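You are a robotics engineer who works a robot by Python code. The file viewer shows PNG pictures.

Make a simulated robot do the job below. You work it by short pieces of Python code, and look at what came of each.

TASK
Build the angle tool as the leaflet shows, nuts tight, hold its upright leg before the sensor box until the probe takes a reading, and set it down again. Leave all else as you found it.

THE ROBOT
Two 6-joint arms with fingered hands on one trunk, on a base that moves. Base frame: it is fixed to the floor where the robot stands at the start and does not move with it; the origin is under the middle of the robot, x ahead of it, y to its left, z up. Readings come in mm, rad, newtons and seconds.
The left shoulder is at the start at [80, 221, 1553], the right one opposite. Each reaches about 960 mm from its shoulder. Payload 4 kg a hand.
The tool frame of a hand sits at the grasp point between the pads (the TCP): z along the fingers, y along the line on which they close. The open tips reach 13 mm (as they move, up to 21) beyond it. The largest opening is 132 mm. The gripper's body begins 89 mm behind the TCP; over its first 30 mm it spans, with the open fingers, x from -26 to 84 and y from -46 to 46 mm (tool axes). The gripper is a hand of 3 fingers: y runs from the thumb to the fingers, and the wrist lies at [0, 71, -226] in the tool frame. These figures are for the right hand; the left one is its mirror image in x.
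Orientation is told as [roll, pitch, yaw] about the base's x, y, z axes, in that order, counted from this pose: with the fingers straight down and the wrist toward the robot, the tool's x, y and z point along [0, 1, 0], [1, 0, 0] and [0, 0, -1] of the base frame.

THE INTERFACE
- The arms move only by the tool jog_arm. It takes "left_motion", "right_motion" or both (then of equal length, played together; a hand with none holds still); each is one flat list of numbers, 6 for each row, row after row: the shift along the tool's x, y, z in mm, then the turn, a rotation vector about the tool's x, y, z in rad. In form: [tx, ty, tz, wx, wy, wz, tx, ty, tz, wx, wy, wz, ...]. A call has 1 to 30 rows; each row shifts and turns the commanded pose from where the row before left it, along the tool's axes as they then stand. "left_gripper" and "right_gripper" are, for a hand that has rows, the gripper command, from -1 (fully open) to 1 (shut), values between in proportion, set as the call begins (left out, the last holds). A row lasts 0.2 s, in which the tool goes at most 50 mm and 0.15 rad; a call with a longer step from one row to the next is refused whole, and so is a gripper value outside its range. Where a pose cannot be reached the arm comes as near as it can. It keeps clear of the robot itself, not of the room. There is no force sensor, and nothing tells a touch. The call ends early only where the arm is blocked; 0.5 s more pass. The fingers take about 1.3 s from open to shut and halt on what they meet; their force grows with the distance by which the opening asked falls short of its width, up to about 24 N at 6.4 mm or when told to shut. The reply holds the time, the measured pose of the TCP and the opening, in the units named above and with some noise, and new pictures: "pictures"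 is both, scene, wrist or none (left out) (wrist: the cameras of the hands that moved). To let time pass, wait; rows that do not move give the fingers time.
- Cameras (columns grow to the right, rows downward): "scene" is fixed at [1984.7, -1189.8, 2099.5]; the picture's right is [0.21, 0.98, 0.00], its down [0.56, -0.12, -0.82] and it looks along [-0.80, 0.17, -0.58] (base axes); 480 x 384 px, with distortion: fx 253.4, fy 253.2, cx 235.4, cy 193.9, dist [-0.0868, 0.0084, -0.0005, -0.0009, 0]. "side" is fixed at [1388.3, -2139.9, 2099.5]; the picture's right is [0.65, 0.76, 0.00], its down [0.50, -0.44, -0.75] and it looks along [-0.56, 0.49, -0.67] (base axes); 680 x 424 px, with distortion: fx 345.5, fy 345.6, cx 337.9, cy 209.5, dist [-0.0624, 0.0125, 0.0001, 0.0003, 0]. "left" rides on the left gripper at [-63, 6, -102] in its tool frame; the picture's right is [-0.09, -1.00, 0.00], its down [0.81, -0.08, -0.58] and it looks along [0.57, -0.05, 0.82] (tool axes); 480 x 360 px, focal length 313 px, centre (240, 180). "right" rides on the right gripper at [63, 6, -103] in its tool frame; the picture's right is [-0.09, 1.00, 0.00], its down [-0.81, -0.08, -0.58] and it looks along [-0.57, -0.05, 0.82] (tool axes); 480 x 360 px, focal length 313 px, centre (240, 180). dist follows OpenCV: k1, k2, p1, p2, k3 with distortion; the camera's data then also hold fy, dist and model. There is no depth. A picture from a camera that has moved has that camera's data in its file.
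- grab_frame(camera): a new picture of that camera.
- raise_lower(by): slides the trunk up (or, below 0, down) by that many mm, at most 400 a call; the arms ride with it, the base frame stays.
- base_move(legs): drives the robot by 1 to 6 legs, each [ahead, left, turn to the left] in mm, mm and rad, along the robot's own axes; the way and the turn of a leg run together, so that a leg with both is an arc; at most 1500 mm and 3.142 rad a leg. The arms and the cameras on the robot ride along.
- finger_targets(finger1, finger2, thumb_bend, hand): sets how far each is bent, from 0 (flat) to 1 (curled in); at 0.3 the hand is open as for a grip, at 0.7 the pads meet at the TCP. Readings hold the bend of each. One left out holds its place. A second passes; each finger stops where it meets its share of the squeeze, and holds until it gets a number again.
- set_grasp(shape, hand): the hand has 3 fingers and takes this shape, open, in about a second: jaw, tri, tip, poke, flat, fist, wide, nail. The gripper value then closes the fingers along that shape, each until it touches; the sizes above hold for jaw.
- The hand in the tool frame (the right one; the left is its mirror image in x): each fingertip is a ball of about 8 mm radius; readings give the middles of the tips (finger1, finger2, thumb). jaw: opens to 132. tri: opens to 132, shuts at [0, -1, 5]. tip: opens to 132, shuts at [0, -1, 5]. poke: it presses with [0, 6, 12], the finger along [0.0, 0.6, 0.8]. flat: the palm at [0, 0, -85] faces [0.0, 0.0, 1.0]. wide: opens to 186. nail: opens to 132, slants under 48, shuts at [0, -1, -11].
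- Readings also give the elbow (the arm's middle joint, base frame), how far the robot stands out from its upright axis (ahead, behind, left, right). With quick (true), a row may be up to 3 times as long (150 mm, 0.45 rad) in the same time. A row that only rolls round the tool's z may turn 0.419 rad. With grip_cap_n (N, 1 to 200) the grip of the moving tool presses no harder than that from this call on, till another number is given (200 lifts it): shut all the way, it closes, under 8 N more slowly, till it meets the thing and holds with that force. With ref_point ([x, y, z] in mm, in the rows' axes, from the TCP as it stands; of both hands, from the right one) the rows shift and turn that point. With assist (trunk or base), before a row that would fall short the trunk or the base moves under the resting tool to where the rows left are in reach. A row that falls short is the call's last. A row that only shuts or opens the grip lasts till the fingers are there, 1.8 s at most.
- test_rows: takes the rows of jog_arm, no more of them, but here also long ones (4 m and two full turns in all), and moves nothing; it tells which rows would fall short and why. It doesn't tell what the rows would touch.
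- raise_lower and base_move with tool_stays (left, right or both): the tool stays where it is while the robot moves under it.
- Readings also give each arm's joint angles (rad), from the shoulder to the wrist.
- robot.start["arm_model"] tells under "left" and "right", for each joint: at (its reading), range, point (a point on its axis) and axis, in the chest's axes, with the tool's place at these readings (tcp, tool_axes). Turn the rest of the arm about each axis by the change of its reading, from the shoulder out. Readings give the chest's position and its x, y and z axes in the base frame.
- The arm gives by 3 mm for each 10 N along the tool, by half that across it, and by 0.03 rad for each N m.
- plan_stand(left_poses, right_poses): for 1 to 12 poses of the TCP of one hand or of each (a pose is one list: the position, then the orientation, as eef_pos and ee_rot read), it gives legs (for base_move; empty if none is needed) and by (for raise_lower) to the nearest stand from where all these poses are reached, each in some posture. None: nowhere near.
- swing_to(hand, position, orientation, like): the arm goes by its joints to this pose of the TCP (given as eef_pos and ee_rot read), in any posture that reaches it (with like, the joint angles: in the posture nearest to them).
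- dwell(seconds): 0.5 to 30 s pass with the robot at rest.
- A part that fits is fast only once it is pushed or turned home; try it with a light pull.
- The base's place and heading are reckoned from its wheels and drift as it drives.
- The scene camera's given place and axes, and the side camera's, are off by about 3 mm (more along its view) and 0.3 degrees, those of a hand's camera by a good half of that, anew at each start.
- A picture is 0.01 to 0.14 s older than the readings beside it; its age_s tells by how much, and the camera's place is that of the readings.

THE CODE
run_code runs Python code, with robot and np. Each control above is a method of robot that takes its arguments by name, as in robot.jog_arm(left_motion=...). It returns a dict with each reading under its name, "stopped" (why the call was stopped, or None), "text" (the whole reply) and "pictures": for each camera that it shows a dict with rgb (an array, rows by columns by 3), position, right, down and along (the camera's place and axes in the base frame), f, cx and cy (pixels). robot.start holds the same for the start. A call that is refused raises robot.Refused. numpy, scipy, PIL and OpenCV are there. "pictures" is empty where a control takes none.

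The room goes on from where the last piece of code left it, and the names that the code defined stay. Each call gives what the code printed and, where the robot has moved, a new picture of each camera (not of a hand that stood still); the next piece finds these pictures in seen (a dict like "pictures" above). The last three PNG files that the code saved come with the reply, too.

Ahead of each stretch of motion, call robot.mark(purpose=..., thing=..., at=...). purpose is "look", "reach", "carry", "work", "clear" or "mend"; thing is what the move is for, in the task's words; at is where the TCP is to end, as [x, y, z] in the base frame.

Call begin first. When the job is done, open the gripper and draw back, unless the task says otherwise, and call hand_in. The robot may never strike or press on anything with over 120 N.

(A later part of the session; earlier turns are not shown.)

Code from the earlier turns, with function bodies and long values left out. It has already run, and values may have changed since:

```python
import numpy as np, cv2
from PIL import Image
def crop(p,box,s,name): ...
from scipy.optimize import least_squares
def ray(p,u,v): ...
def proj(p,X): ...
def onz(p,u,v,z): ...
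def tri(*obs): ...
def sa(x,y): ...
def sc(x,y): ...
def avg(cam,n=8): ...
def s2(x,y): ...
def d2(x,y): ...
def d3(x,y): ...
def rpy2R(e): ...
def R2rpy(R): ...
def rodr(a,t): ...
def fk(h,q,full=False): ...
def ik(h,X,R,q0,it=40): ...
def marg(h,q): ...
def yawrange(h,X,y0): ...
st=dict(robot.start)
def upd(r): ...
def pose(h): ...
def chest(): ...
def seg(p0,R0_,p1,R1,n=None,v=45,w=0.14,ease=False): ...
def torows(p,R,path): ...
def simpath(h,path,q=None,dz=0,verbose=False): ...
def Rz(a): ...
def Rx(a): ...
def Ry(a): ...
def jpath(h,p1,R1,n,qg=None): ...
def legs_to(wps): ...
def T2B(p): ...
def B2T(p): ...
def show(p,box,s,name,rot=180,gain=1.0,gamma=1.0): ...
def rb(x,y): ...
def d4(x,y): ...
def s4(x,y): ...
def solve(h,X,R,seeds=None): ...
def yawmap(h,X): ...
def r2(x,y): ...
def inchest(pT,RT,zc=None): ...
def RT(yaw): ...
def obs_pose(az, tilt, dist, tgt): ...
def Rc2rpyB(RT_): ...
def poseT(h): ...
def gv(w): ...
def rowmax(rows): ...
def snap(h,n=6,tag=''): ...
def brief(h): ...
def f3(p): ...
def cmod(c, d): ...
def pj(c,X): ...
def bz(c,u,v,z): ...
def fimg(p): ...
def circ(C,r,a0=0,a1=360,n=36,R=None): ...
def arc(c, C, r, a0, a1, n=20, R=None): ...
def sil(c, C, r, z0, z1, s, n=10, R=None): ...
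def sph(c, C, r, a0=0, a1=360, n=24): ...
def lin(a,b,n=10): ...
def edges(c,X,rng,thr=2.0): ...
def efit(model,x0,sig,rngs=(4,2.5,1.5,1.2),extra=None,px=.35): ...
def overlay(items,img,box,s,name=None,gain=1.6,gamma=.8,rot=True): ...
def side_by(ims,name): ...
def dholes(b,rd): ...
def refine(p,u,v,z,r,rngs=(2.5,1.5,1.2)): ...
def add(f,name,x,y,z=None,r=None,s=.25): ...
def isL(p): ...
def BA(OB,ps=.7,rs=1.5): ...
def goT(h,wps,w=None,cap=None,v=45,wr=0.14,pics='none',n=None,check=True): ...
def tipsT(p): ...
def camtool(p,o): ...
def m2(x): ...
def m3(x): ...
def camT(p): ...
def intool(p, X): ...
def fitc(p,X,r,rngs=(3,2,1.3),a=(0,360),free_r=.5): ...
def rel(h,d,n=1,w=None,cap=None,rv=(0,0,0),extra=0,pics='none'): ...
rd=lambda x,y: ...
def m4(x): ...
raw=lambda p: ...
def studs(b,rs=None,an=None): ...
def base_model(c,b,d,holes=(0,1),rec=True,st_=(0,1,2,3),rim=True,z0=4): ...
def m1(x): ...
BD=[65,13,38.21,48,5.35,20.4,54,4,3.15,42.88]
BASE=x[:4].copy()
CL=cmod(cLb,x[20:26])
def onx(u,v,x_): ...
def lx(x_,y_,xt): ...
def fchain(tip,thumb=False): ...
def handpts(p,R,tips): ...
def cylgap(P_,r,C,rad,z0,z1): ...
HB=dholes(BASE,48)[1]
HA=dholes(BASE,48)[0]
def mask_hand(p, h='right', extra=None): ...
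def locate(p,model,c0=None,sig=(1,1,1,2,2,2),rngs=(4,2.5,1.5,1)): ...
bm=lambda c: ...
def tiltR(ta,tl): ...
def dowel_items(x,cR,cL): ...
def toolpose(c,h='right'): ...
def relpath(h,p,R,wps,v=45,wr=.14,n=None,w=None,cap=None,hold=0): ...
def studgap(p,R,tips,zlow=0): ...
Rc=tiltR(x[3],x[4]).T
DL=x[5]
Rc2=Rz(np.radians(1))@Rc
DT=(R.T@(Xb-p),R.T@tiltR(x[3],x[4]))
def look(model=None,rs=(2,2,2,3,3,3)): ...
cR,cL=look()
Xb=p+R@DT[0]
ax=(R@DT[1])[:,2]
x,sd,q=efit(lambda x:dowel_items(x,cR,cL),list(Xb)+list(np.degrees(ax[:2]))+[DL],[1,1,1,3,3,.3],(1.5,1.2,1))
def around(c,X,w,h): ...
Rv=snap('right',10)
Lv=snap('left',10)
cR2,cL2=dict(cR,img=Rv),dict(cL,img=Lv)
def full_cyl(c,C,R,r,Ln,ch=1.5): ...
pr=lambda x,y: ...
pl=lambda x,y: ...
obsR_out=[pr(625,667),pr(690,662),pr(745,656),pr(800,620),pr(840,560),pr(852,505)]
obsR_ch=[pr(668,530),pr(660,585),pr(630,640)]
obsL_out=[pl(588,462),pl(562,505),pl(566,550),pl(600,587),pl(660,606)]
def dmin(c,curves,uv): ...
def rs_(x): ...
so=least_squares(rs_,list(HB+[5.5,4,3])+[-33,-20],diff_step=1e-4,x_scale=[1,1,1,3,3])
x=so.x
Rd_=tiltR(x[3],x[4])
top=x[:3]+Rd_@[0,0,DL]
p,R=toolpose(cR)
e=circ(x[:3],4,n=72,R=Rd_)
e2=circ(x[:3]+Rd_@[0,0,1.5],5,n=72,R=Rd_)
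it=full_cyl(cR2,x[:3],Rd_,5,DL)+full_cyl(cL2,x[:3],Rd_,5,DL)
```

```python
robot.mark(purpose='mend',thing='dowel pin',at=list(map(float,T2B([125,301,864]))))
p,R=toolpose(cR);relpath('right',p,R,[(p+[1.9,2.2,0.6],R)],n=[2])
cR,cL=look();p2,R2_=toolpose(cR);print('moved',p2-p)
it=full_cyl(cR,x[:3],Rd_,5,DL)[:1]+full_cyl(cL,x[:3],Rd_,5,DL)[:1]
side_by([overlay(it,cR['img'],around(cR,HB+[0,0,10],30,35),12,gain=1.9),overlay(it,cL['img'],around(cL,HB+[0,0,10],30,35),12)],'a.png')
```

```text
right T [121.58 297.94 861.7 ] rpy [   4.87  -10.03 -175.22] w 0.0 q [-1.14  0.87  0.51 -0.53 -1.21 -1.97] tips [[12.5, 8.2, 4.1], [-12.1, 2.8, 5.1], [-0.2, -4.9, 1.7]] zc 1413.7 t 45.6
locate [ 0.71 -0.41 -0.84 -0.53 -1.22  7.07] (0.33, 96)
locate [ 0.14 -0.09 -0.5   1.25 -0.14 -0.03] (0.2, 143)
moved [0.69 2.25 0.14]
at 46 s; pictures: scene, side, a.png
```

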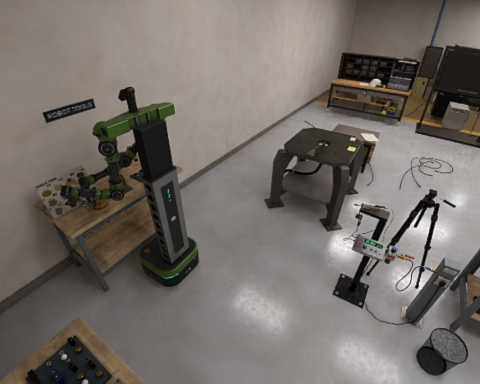

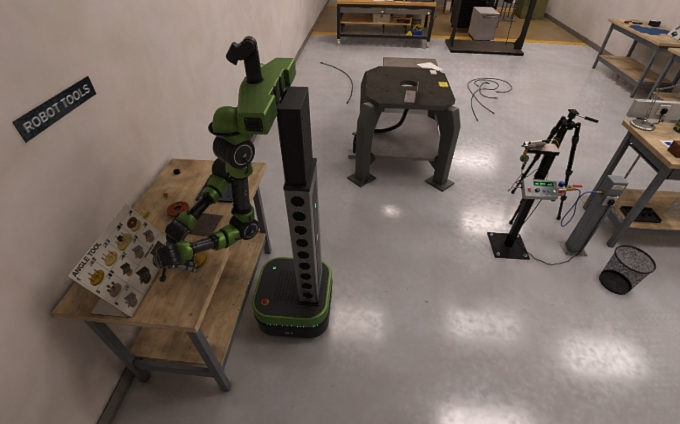

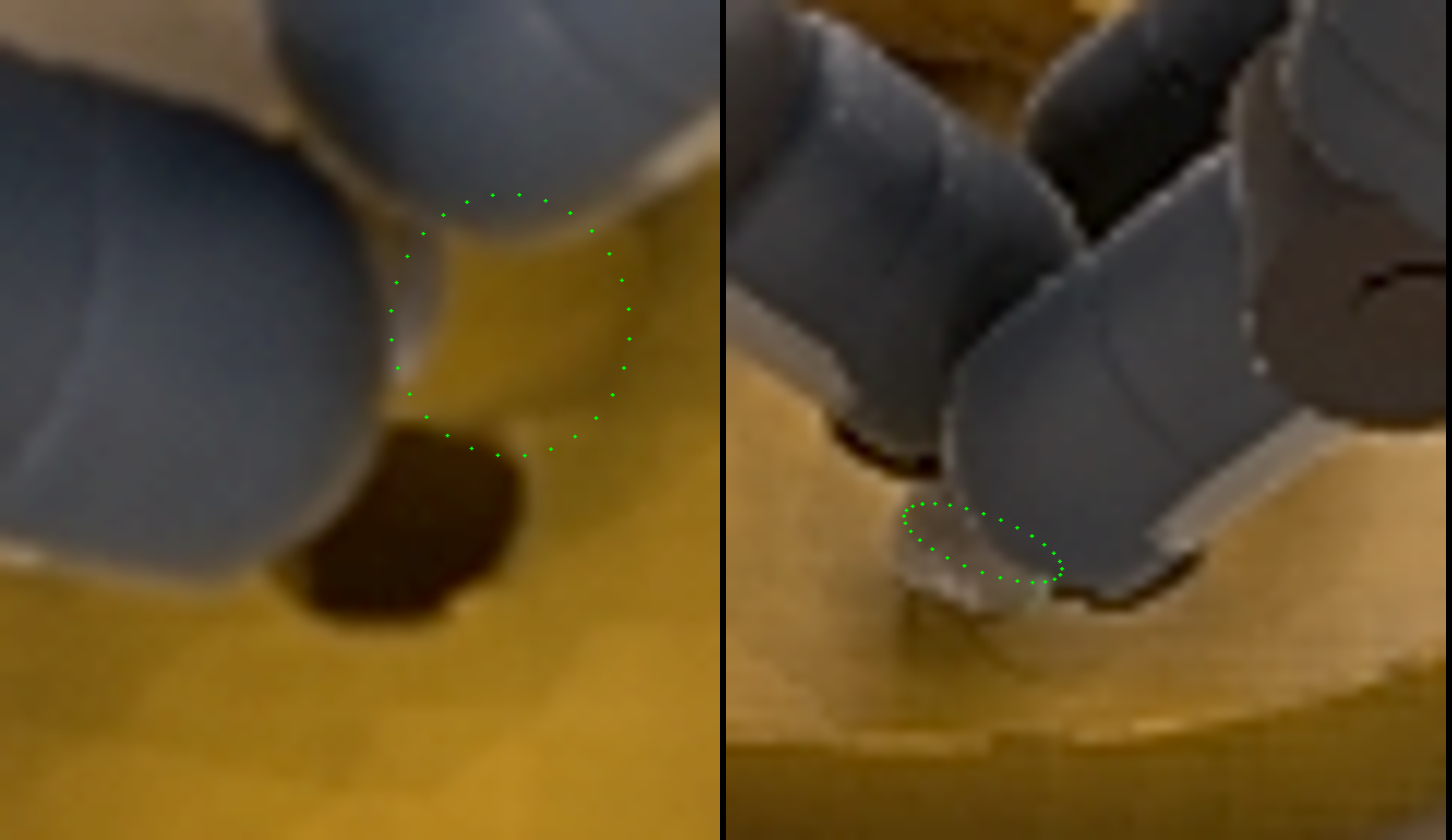

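```python
cR3,cL3=cR,cL
Rv3=snap('right',16);Lv3=snap('left',16);cR3=dict(cR,img=Rv3);cL3=dict(cL,img=Lv3)
def stretch(p,box,s,name=None):
    a=p['rgb'][box[1]:box[3],box[0]:box[2]].astype(float);lo,hi=np.percentile(a,1,axis=(0,1)),np.percentile(a,99.5,axis=(0,1))
    a=(np.clip((a-lo)/(hi-lo),0,1)*255).astype(np.uint8);im=np.array(Image.fromarray(a).resize((a.shape[1]*s,a.shape[0]*s),Image.BICUBIC))[::-1,::-1]
    if name: Image.fromarray(im).save(name)
    return im
side_by([stretch(Rv3,(210,110,260,160),15),stretch(Rv,(210,110,260,160),15)],'a.png')
side_by([stretch(Lv3,(220,92,258,125),20),stretch(Lv,(220,92,258,125),20)],'b.png')
```

```text
at 46 s; pictures: a.png, b.png
```

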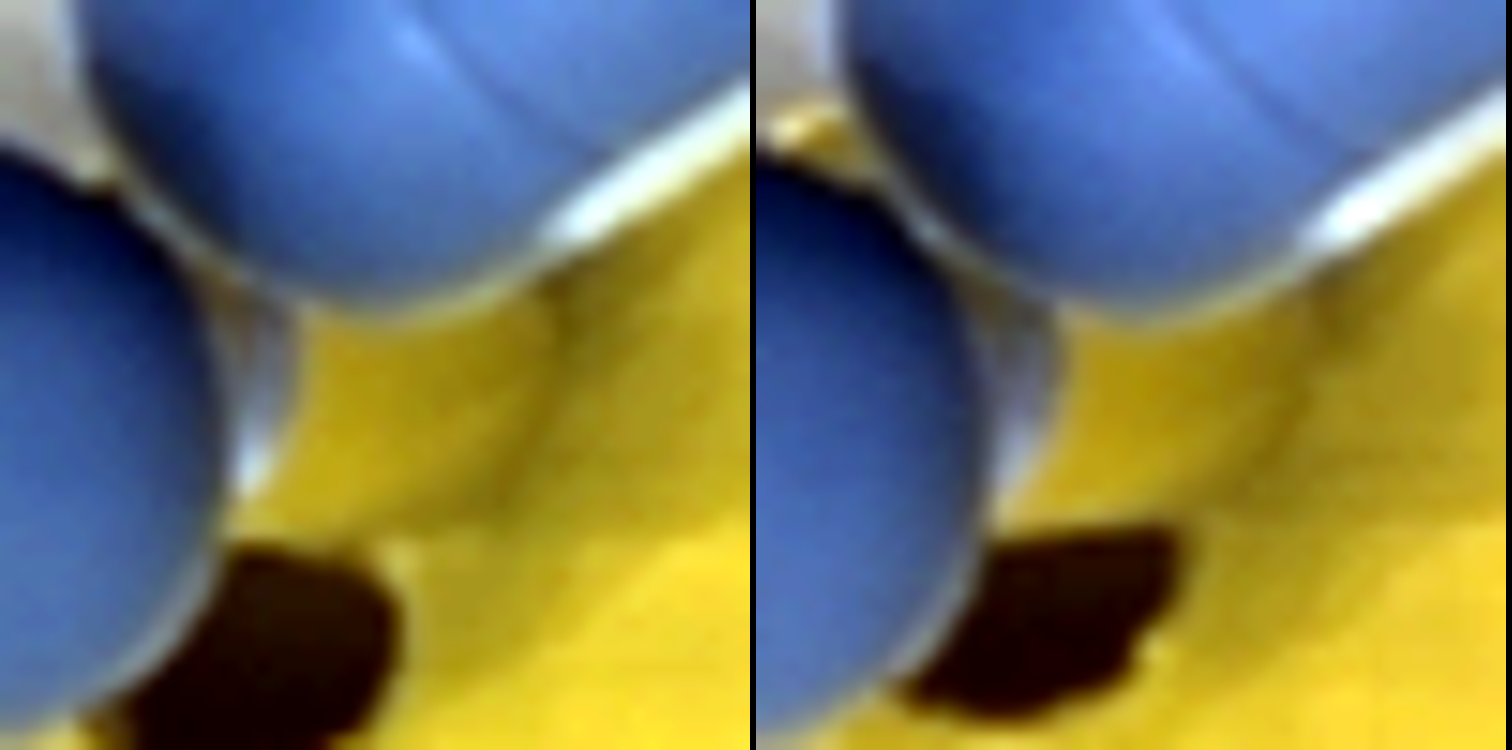

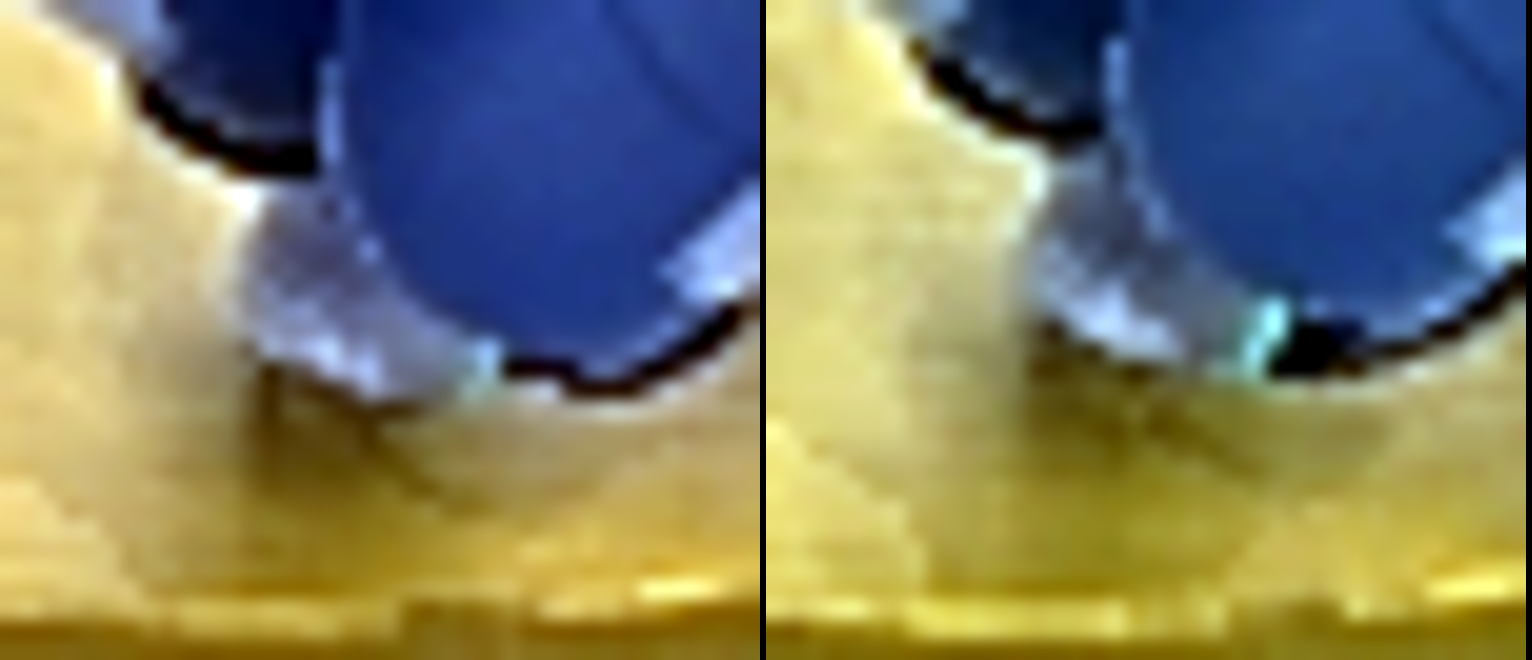

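```python
pr=lambda x,y:np.array([260-x/15-.5,160-y/15-.5]);pl=lambda x,y:np.array([258-x/20-.5,125-y/20-.5])
def fit_dowel(cRx,cLx,oR,oC,oL,x0):
    def rs_(x):
        C=x[:3];R=tiltR(x[3],x[4]);top=C+R@[0,0,DL];cv=[circ(C+R@[0,0,1.5],5,n=120,R=R),circ(top-R@[0,0,1.5],5,n=120,R=R),circ(C,4,n=60,R=R)]
        return np.r_[dmin(cRx,cv,oR),dmin(cLx,cv,oL),dmin(cRx,[cv[1]],oC) if len(oC) else []]
    so=least_squares(lambda d:rs_(x0+(d-10)),np.ones(5)*10,diff_step=5e-3,x_scale=[1,1,1,3,3]);x=x0+so.x-10
    print('foot',x[:3]-HB,'tilt',x[3:],'res',so.fun,'sd',.5*np.sqrt(np.diag(np.linalg.inv(so.jac.T@so.jac))))
    Rd_=tiltR(x[3],x[4]);top=x[:3]+Rd_@[0,0,DL];print('top',top-HB);p,R=toolpose(cRx)
    for t in st['right_fingertips']:
        X=p+R@t;Y=Rd_.T@(X-top);print('tip',X-HB,'in dowel',Y,'gap',round(np.hypot(max(np.hypot(*Y[:2])-4.5,0),max(Y[2]+.5,0))-8,1))
    e=circ(x[:3],4,n=72,R=Rd_);print('lowest',e[e[:,2].argmin()]-HB);return x
xa=fit_dowel(cR2,cL2,[pr(*a) for a in[(250,540),(330,530),(420,522),(490,490),(535,420),(560,330)]],[pr(*a) for a in[(308,350),(293,440),(255,505)]],[pl(*a) for a in[(285,175),(255,240),(262,295),(300,328),(350,355),(410,372),(465,372)]],np.r_[HB+[5.5,5.7,2.5],-15,-20])
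xb=fit_dowel(cR3,cL3,[pr(*a) for a in[(350,537),(440,520),(500,480),(545,400),(560,320)]],[pr(*a) for a in[(300,350),(285,440),(250,505)]],[pl(*a) for a in[(262,200),(232,260),(240,320),(280,360),(330,385),(390,405),(450,403)]],np.r_[HB+[6,7.7,2.5],-15,-20])
```

```text
foot [5.57 5.59 2.34] tilt [-16.01 -20.46] res [-0.02 -0.02 -0.23  0.03  0.44 -0.6   0.42  0.1  -0.24  0.06  0.05  0.1   0.02 -0.08  0.12 -0.06] sd [0.16 0.17 0.21 0.74 0.91]
top [-0.21 -1.79 21.59]
tip [-4.8  -5.89 25.39] in dowel [-3.18 -2.3   6.07] gap -1.4
tip [-1.92 18.85 21.5 ] in dowel [-2.68 19.4  -6.74] gap 7.1
tip [ 7.3   7.94 24.43] in dowel [ 7.51  9.74 -2.83] gap -0.2
lowest [3.24 2.85 0.59]
foot [6.31 7.64 2.63] tilt [-16.89 -20.35] res [-0.4  -0.1   0.32  0.31 -0.71  0.32 -0.01 -0.12  0.06  0.15  0.06 -0.14 -0.18  0.19  0.02] sd [0.15 0.18 0.21 0.76 1.08]
top [ 0.22  0.3  21.79]
tip [-4.13 -3.63 25.58] in dowel [-2.89 -2.17  5.97] gap -1.5
tip [-1.22 21.09 21.62] in dowel [-2.51 19.52 -6.87] gap 7.2
tip [ 7.98 10.19 24.57] in dowel [ 7.71  9.83 -3.11] gap -0.0
lowest [4.01 4.89 0.85]
at 46 s; pictures: none, as the robot has not moved
```

```python
def pen(th,e,z,rh=5.3):
    R=Ry(-np.radians(th));C=np.array([e,0,z])
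    S_=np.vstack([circ([0,0,h],r,n=48) for h,r in[(0,4),(.5,4.33),(1,4.67)]+[(h,5) for h in np.arange(1.5,14,.25)]])@R.T+C
    return np.minimum(np.hypot(S_[:,0],S_[:,1])-rh,-S_[:,2]).max()
for th in(26,20,15,10,5):
    best=[]
    for e in np.arange(-1,2.1,.5):
        z=3
        while z>-8 and pen(th,e,z-.1)<.03:z-=.1
        best.append((float(e),round(z,1)))
    print(th,best)
p,R=toolpose(cR3);F=xb[:3].copy();Rd_=tiltR(xb[3],xb[4]);ev=-Rd_[:,2].copy();ev[2]=0;ev/=np.linalg.norm(ev);axv=np.cross([0,0,1.],ev);print(ev)
pm,Rm=pose('right')
for dy in(0,8,14):
  for rot in(0,5,10,14):
    Q=Rz(np.radians(dy))@rodr(axv,np.radians(rot));p1=HB+[0,0,-2]+Q@(p-F);R1_=Q@R
    ms,q=simpath('right',[(pm+Rm@R.T@(p1-p),Rm@R.T@R1_)]);print(dy,rot,ms,q[3].round(2),studgap(p1,R1_,st['right_fingertips']))
```

```text
26 [(-1.0, 1.2), (-0.5, 0.9), (0.0, 0.4), (0.5, -0.7), (1.0, -1.6), (1.5, -2.7), (2.0, -1.2)]
20 [(-1.0, 0.7), (-0.5, 0.3), (0.0, -0.1), (0.5, -1.6), (1.0, -3.0), (1.5, -1.8), (2.0, -0.8)]
15 [(-1.0, 0.3), (-0.5, -0.1), (0.0, -0.6), (0.5, -2.5), (1.0, -2.3), (1.5, -1.0), (2.0, -0.6)]
10 [(-1.0, 0.3), (-0.5, -0.6), (0.0, -1.6), (0.5, -4.3), (1.0, -1.7), (1.5, -0.6), (2.0, -0.4)]
5 [(-1.0, -0.1), (-0.5, -1.0), (0.0, -3.8), (0.5, -1.9), (1.0, -1.3), (1.5, -0.3), (2.0, -0.2)]
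[0.64 0.77 0.  ]
0 0 [np.float64(0.54)] 0.58 [59.2, 4.6, 3.4, 57.6]
0 5 [-9] 0.56 [62.1, 7.0, 5.7, 59.0]
0 10 [-9] 0.51 [64.5, 8.9, 8.4, 60.6]
0 14 [-9] 0.51 [66.0, 10.3, 10.7, 61.8]
8 0 [np.float64(0.61)] 0.65 [64.4, 8.6, 0.4, 55.9]
8 5 [-9] 0.26 [65.3, 10.8, 3.1, 57.7]
8 10 [-9] 0.51 [65.8, 12.7, 6.1, 59.5]
8 14 [-9] 0.51 [66.2, 14.1, 8.7, 60.9]
14 0 [np.float64(0.66)] 0.69 [63.3, 11.4, -2.1, 53.8]
14 5 [np.float64(0.23)] 0.27 [63.9, 13.5, 0.8, 56.4]
14 10 [-9] 0.51 [64.6, 15.3, 4.2, 58.7]
14 14 [-9] 0.51 [65.2, 16.6, 7.0, 60.3]
at 46 s; pictures: none, as the robot has not moved
```

```python
DT=(R.T@(F-p),R.T@Rd_)
g1=HB+ev*1.0+[0,0,3.6];g2=HB+ev*1.0+[0,0,-0.8]
relpath('right',p,R,[(p+(F-g1)*-.3+[0,0,.8],R),(p+g1-F,R),(p+g2-F,R)],n=[1,2,2])
def check_dowel():
    global cR,cL
    cR,cL=look();p,R=toolpose(cR);F=p+R@DT[0];print('foot if rigid',F-HB,'along e',(F-HB)@ev,'across',(F-HB)@axv)
    it=full_cyl(cR,F,R@DT[1],5,DL)[:2]+full_cyl(cL,F,R@DT[1],5,DL)[:2]+[(cR,circ(HB,5.35,n=16)),(cL,circ(HB,5.35,n=16))]
    side_by([overlay(it,cR['img'],around(cR,HB+[0,0,10],30,35),12,gain=1.9),overlay(it,cL['img'],around(cL,HB+[0,0,10],30,35),12)],'a.png')
    side_by([stretch(cR['img'],(210,110,270,165),12),stretch(cL['img'],(212,92,258,135),15)],'b.png');return p,R,F
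p,R,F=check_dowel()
```

```text
right T [117.61 290.52 859.7 ] rpy [   4.76   -9.97 -175.22] w 0.0 q [-1.15  0.81  0.62 -0.52 -1.25 -2.  ] tips [[12.5, 8.2, 4.1], [-12.1, 2.8, 5.1], [-0.2, -4.9, 1.7]] zc 1413.7 t 47.0
locate [ 0.4  -0.07 -0.77 -1.89  2.75  5.49] (0.2, 89)
locate [ 0.07 -0.21 -0.59  1.11  0.1   0.27] (0.19, 143)
foot if rigid [1.86 0.71 0.39] along e 1.730525390324034 across -0.9761441200303349
at 47 s; pictures: scene, right, side, a.png, b.png
```

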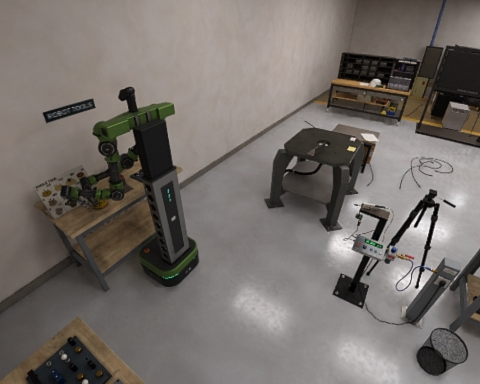

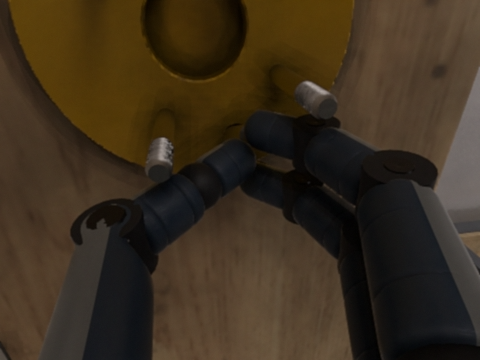

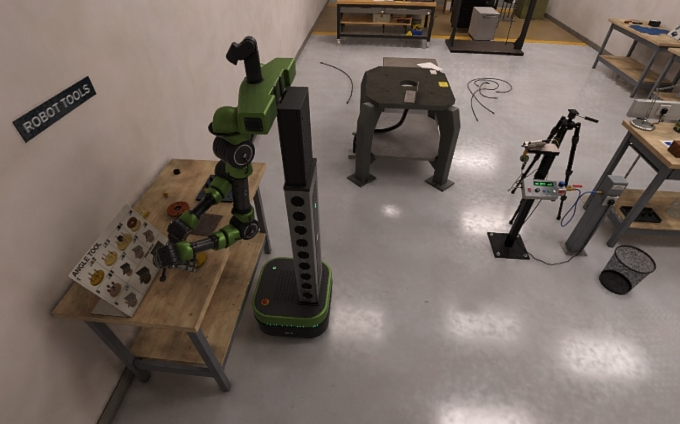

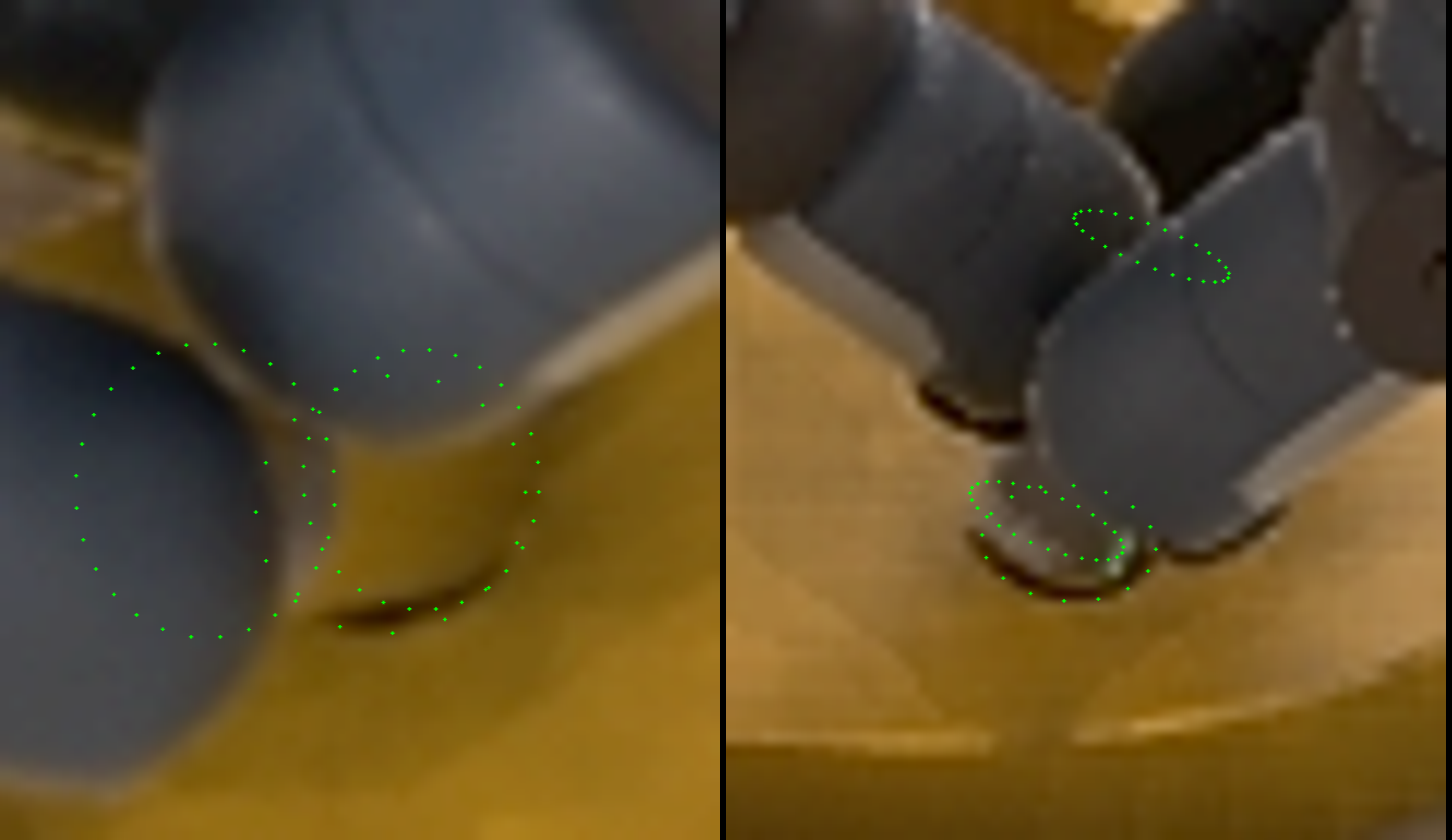

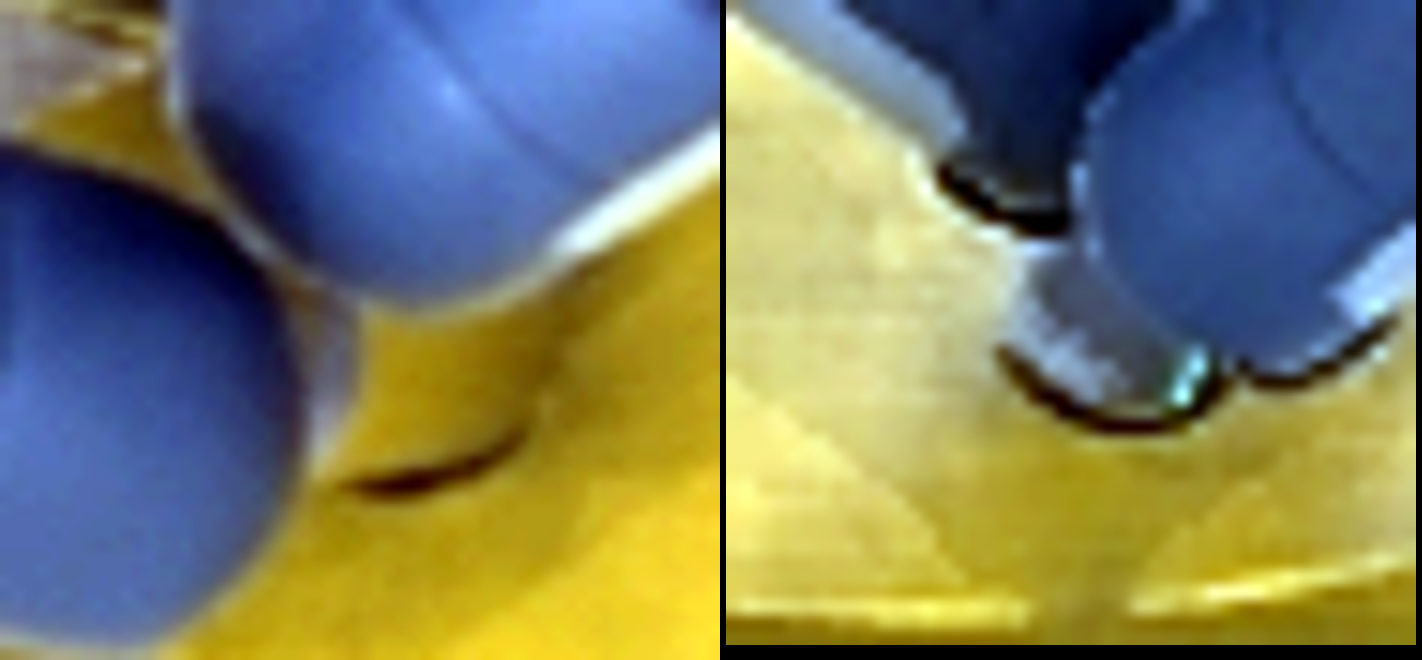

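```python
relpath('right',p,R,[(p+axv*.7+[0,0,-1.5],R),(p+axv*.9+ev*4+[0,0,-2.3],R)],n=[1,3])
p,R,F=check_dowel()
```

```text
right T [118.11 294.06 858.2 ] rpy [   4.87   -9.97 -175.22] w 0.6 q [-1.15  0.85  0.54 -0.52 -1.22 -1.97] tips [[12.5, 8.2, 4.1], [-12.4, 3.3, 3.9], [-0.2, -4.9, 1.7]] zc 1414.7 t 48.1
locate [-0.1  -2.25 -0.67 -0.09  3.74 -3.69] (0.29, 95)
locate [-0.54 -1.44 -0.46  0.6   1.15 -0.76] (0.28, 150)
foot if rigid [ 1.98  2.11 -1.48] along e 2.8923124977340944 across -0.17490349282523637
at 48 s; pictures: scene, right, side, a.png, b.png
```

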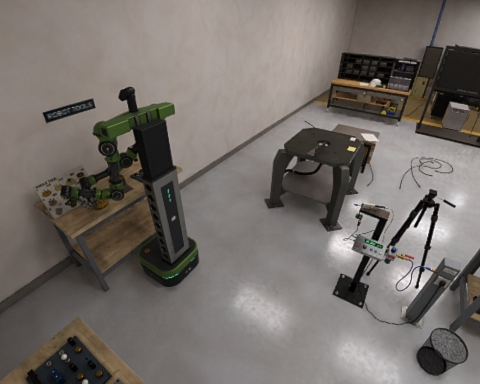

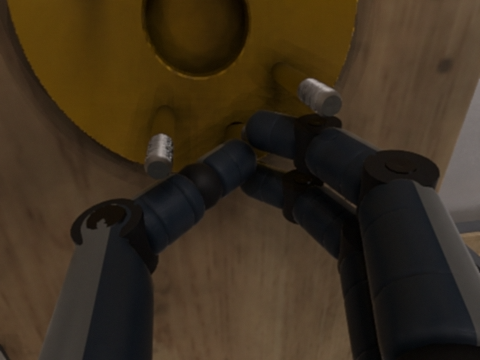

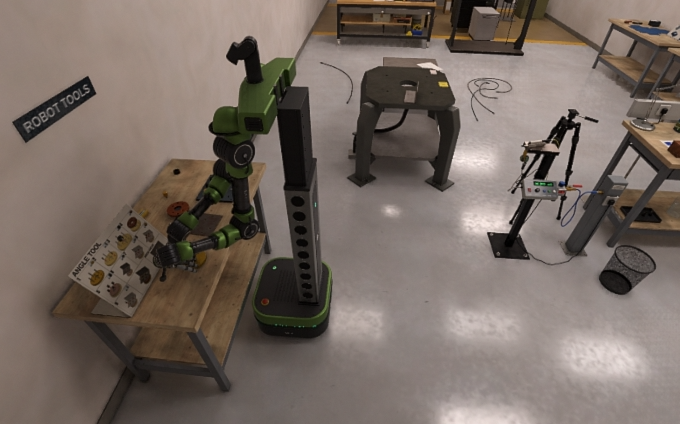

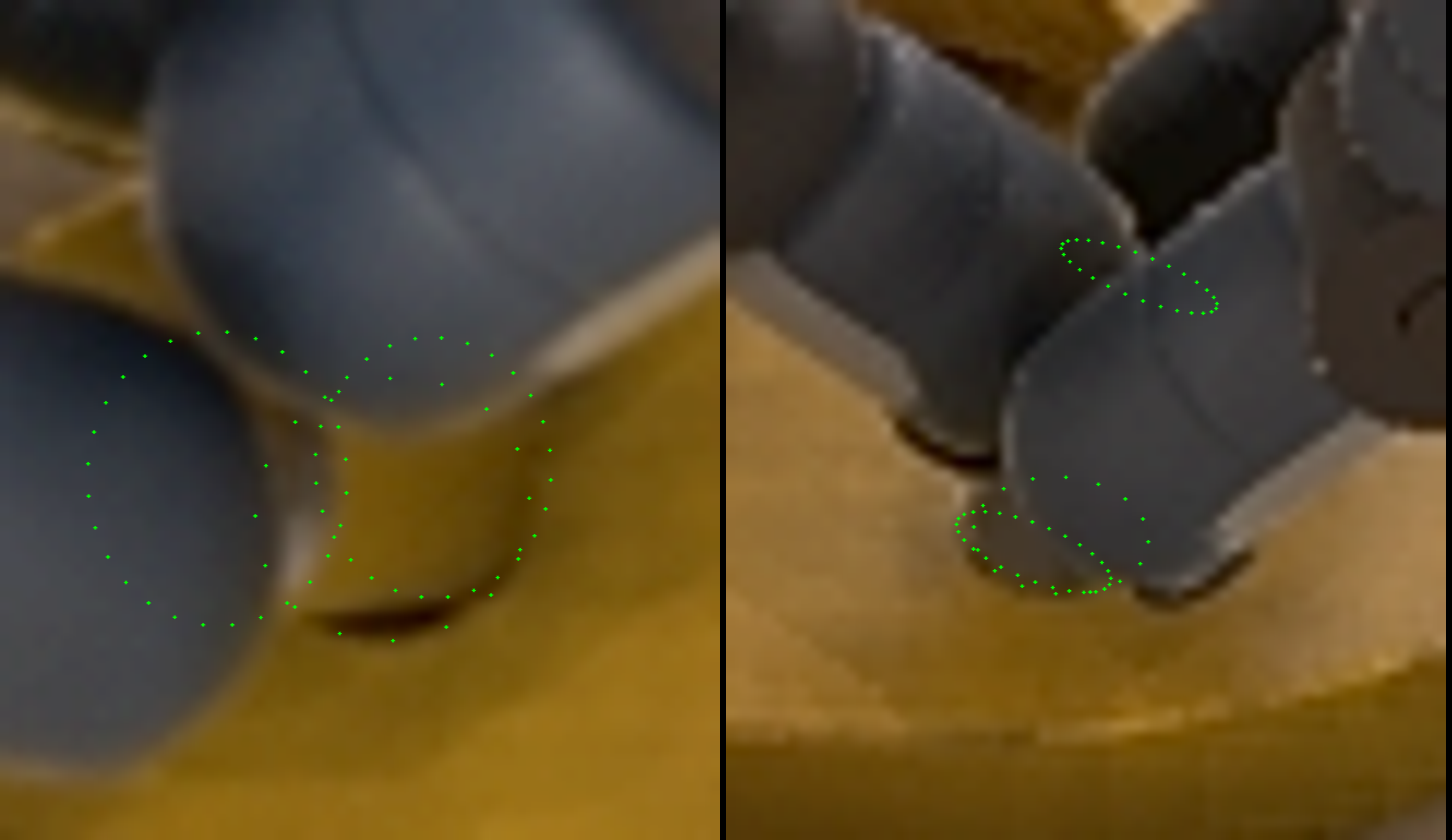

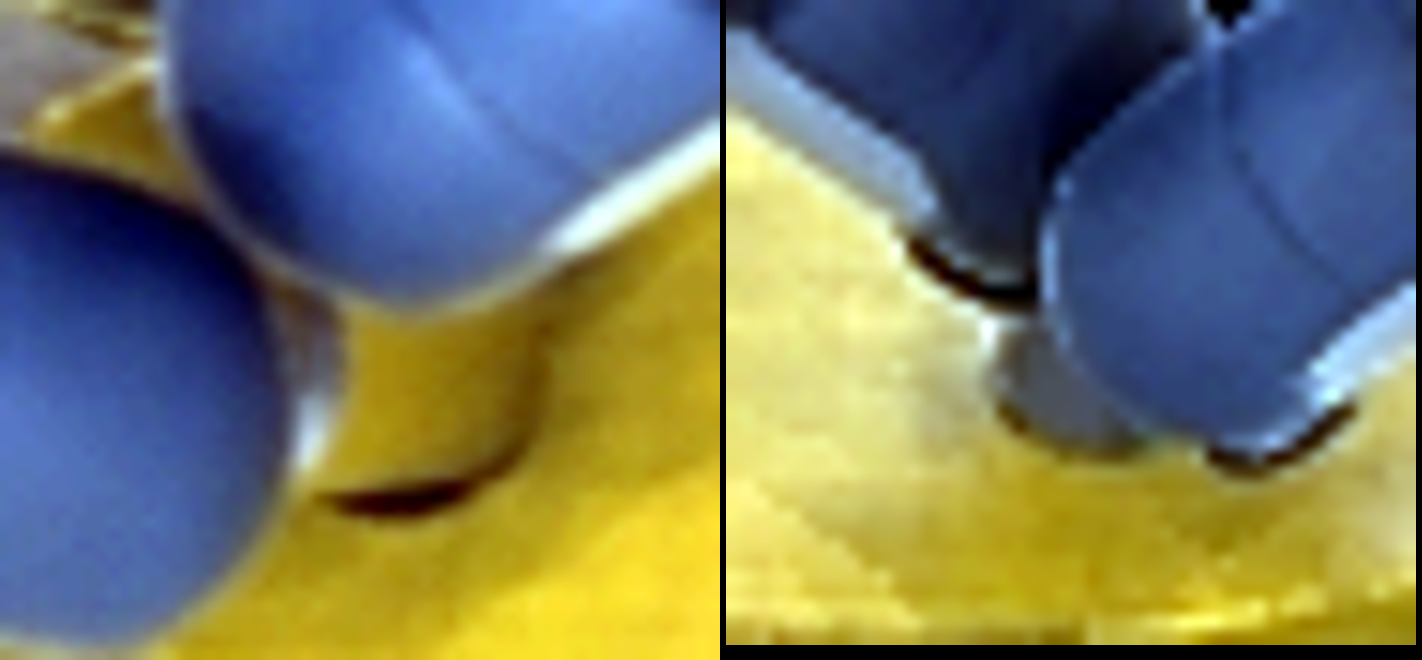

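```python
r=upd(robot.finger_targets(hand='right',thumb_bend=0.64));brief('right');print(st['right_bend'])
def findbase(model=None,Lv=None,sig=(3,3,0,3),rngs=(4,2.5,1.5,1)):
    global BASE,HA,HB
    if Lv is None: Lv=snap('left')
    c=dict(CL,img=Lv);Lv['cam']=c;Lv['mask']=mask_hand(Lv);model=model or (lambda c,b:base_model(c,b,BD))
    x,sd,q=efit(lambda x:model(c,x),BASE,sig,rngs);print('base',x,'moved',x-BASE,q);BASE=x;HA,HB=dholes(BASE,48);del Lv['mask'];return c
findbase()
p,R,F=check_dowel()
```

```text
right T [118.18 294.42 858.3 ] rpy [   4.87   -9.97 -175.22] w 14.3 q [-1.15  0.85  0.54 -0.52 -1.22 -1.97] tips [[12.5, 8.2, 4.1], [-11.5, 0.8, 3.2], [0.6, -18.0, 5.2]] zc 1414.7 t 49.4
[0.7, 0.73, 0.64]
base [133.3  243.68 834.06 -73.12] moved [ 0.64  0.78  0.   -0.97] (0.34, 164)
locate [ 1.07 -1.48 -0.58 -1.24  2.16  4.61] (0.31, 94)
locate [ 0.11 -1.06 -0.41  0.99  0.01  0.57] (0.23, 165)
foot if rigid [ 1.83  2.32 -1.29] along e 2.949678825448612 across 0.07106413613637595
at 49 s; pictures: scene, right, side, a.png, b.png
```

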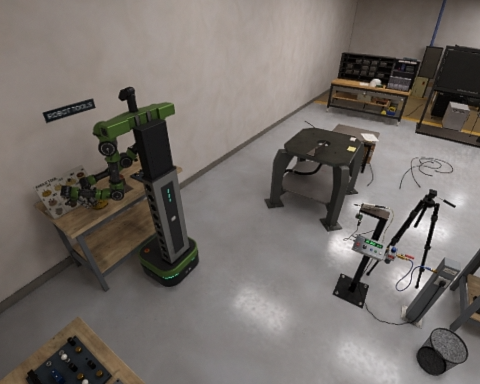

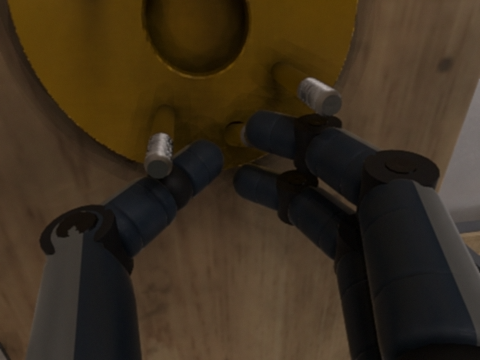

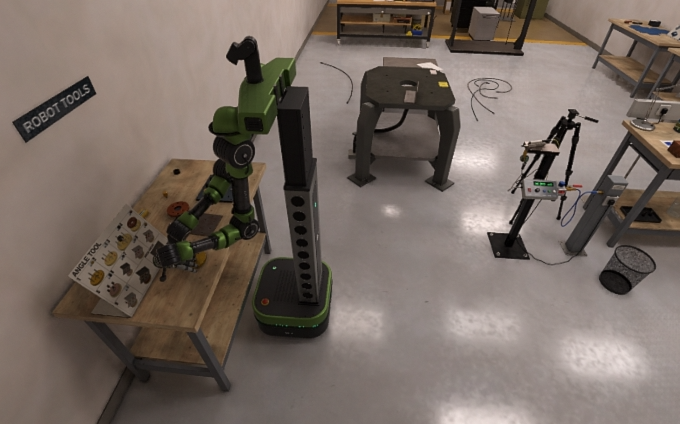

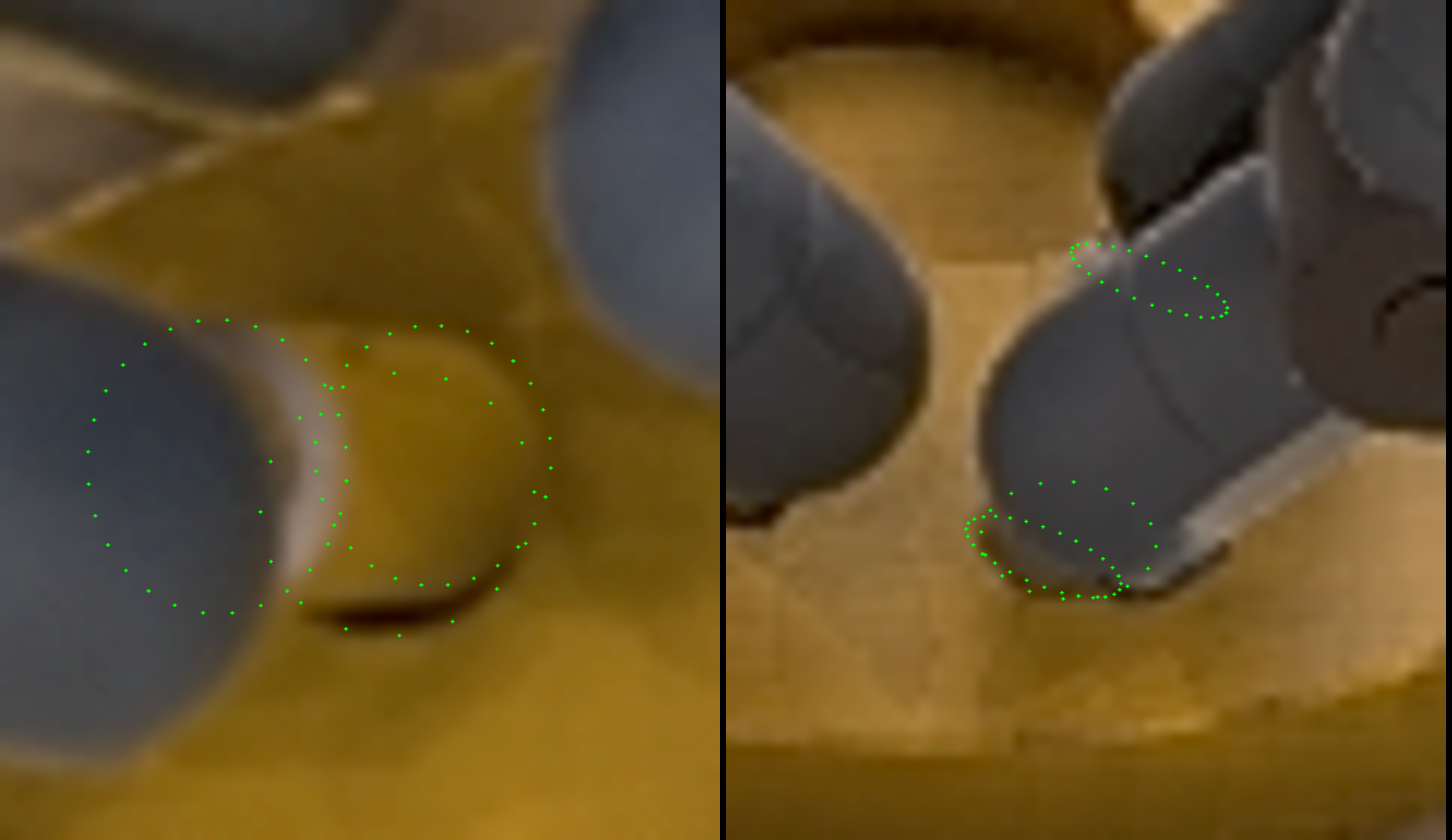

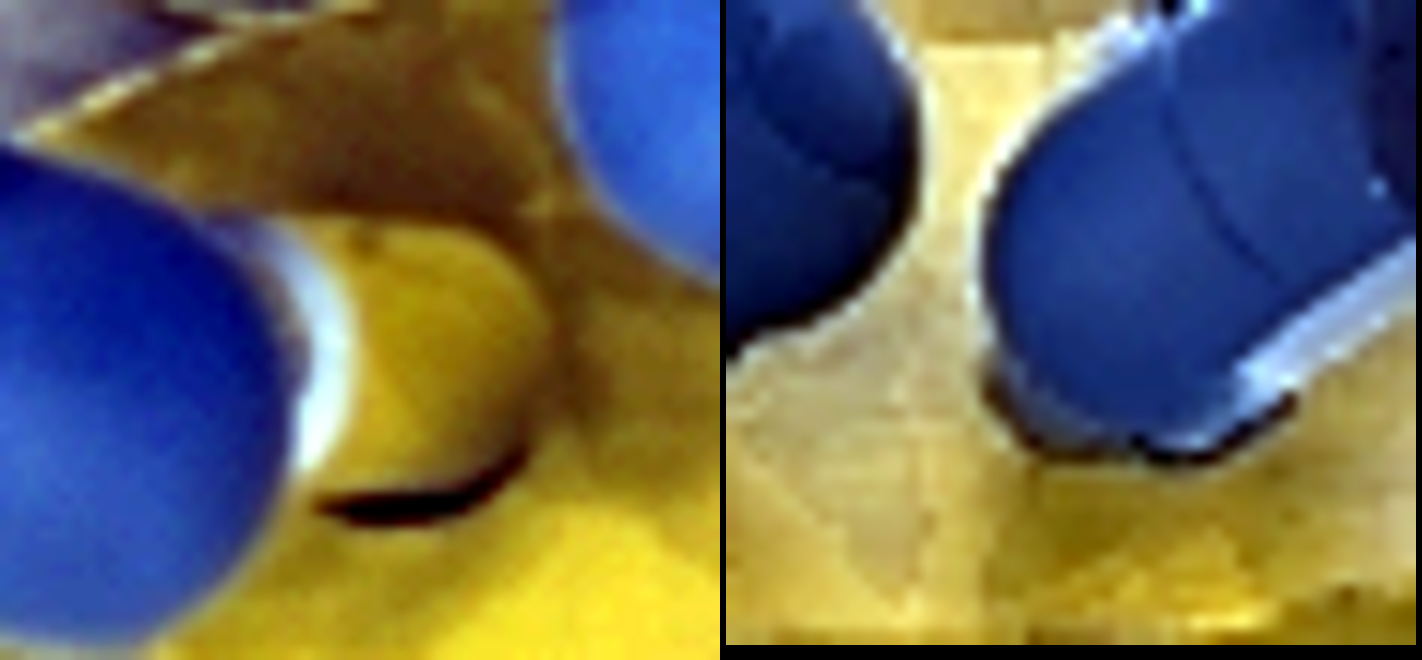

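```python
relpath('right',p,R,[(p+ev*3+[0,0,.6],R),(p+ev*7+[0,0,.3],R)],n=[2,2])
findbase();p,R,F=check_dowel()
```

```text
right T [122.88 300.58 857.4 ] rpy [   4.87   -9.97 -175.22] w 16.4 q [-1.14  0.92  0.4  -0.54 -1.16 -1.94] tips [[12.0, 11.1, 4.8], [-11.5, 0.8, 3.2], [0.6, -18.0, 5.2]] zc 1414.7 t 50.8
base [134.42 246.51 834.06 -75.13] moved [ 1.12  2.84  0.   -2.01] (0.26, 166)
locate [ 0.93 -1.22  0.05 -1.02  1.85  7.47] (0.32, 97)
locate [ 0.14 -0.83 -0.18  1.02  0.    0.66] (0.22, 164)
foot if rigid [ 3.71  4.64 -0.88] along e 5.936368900644986 across 0.10418877900213835
at 51 s; pictures: scene, right, side, a.png, b.png
```

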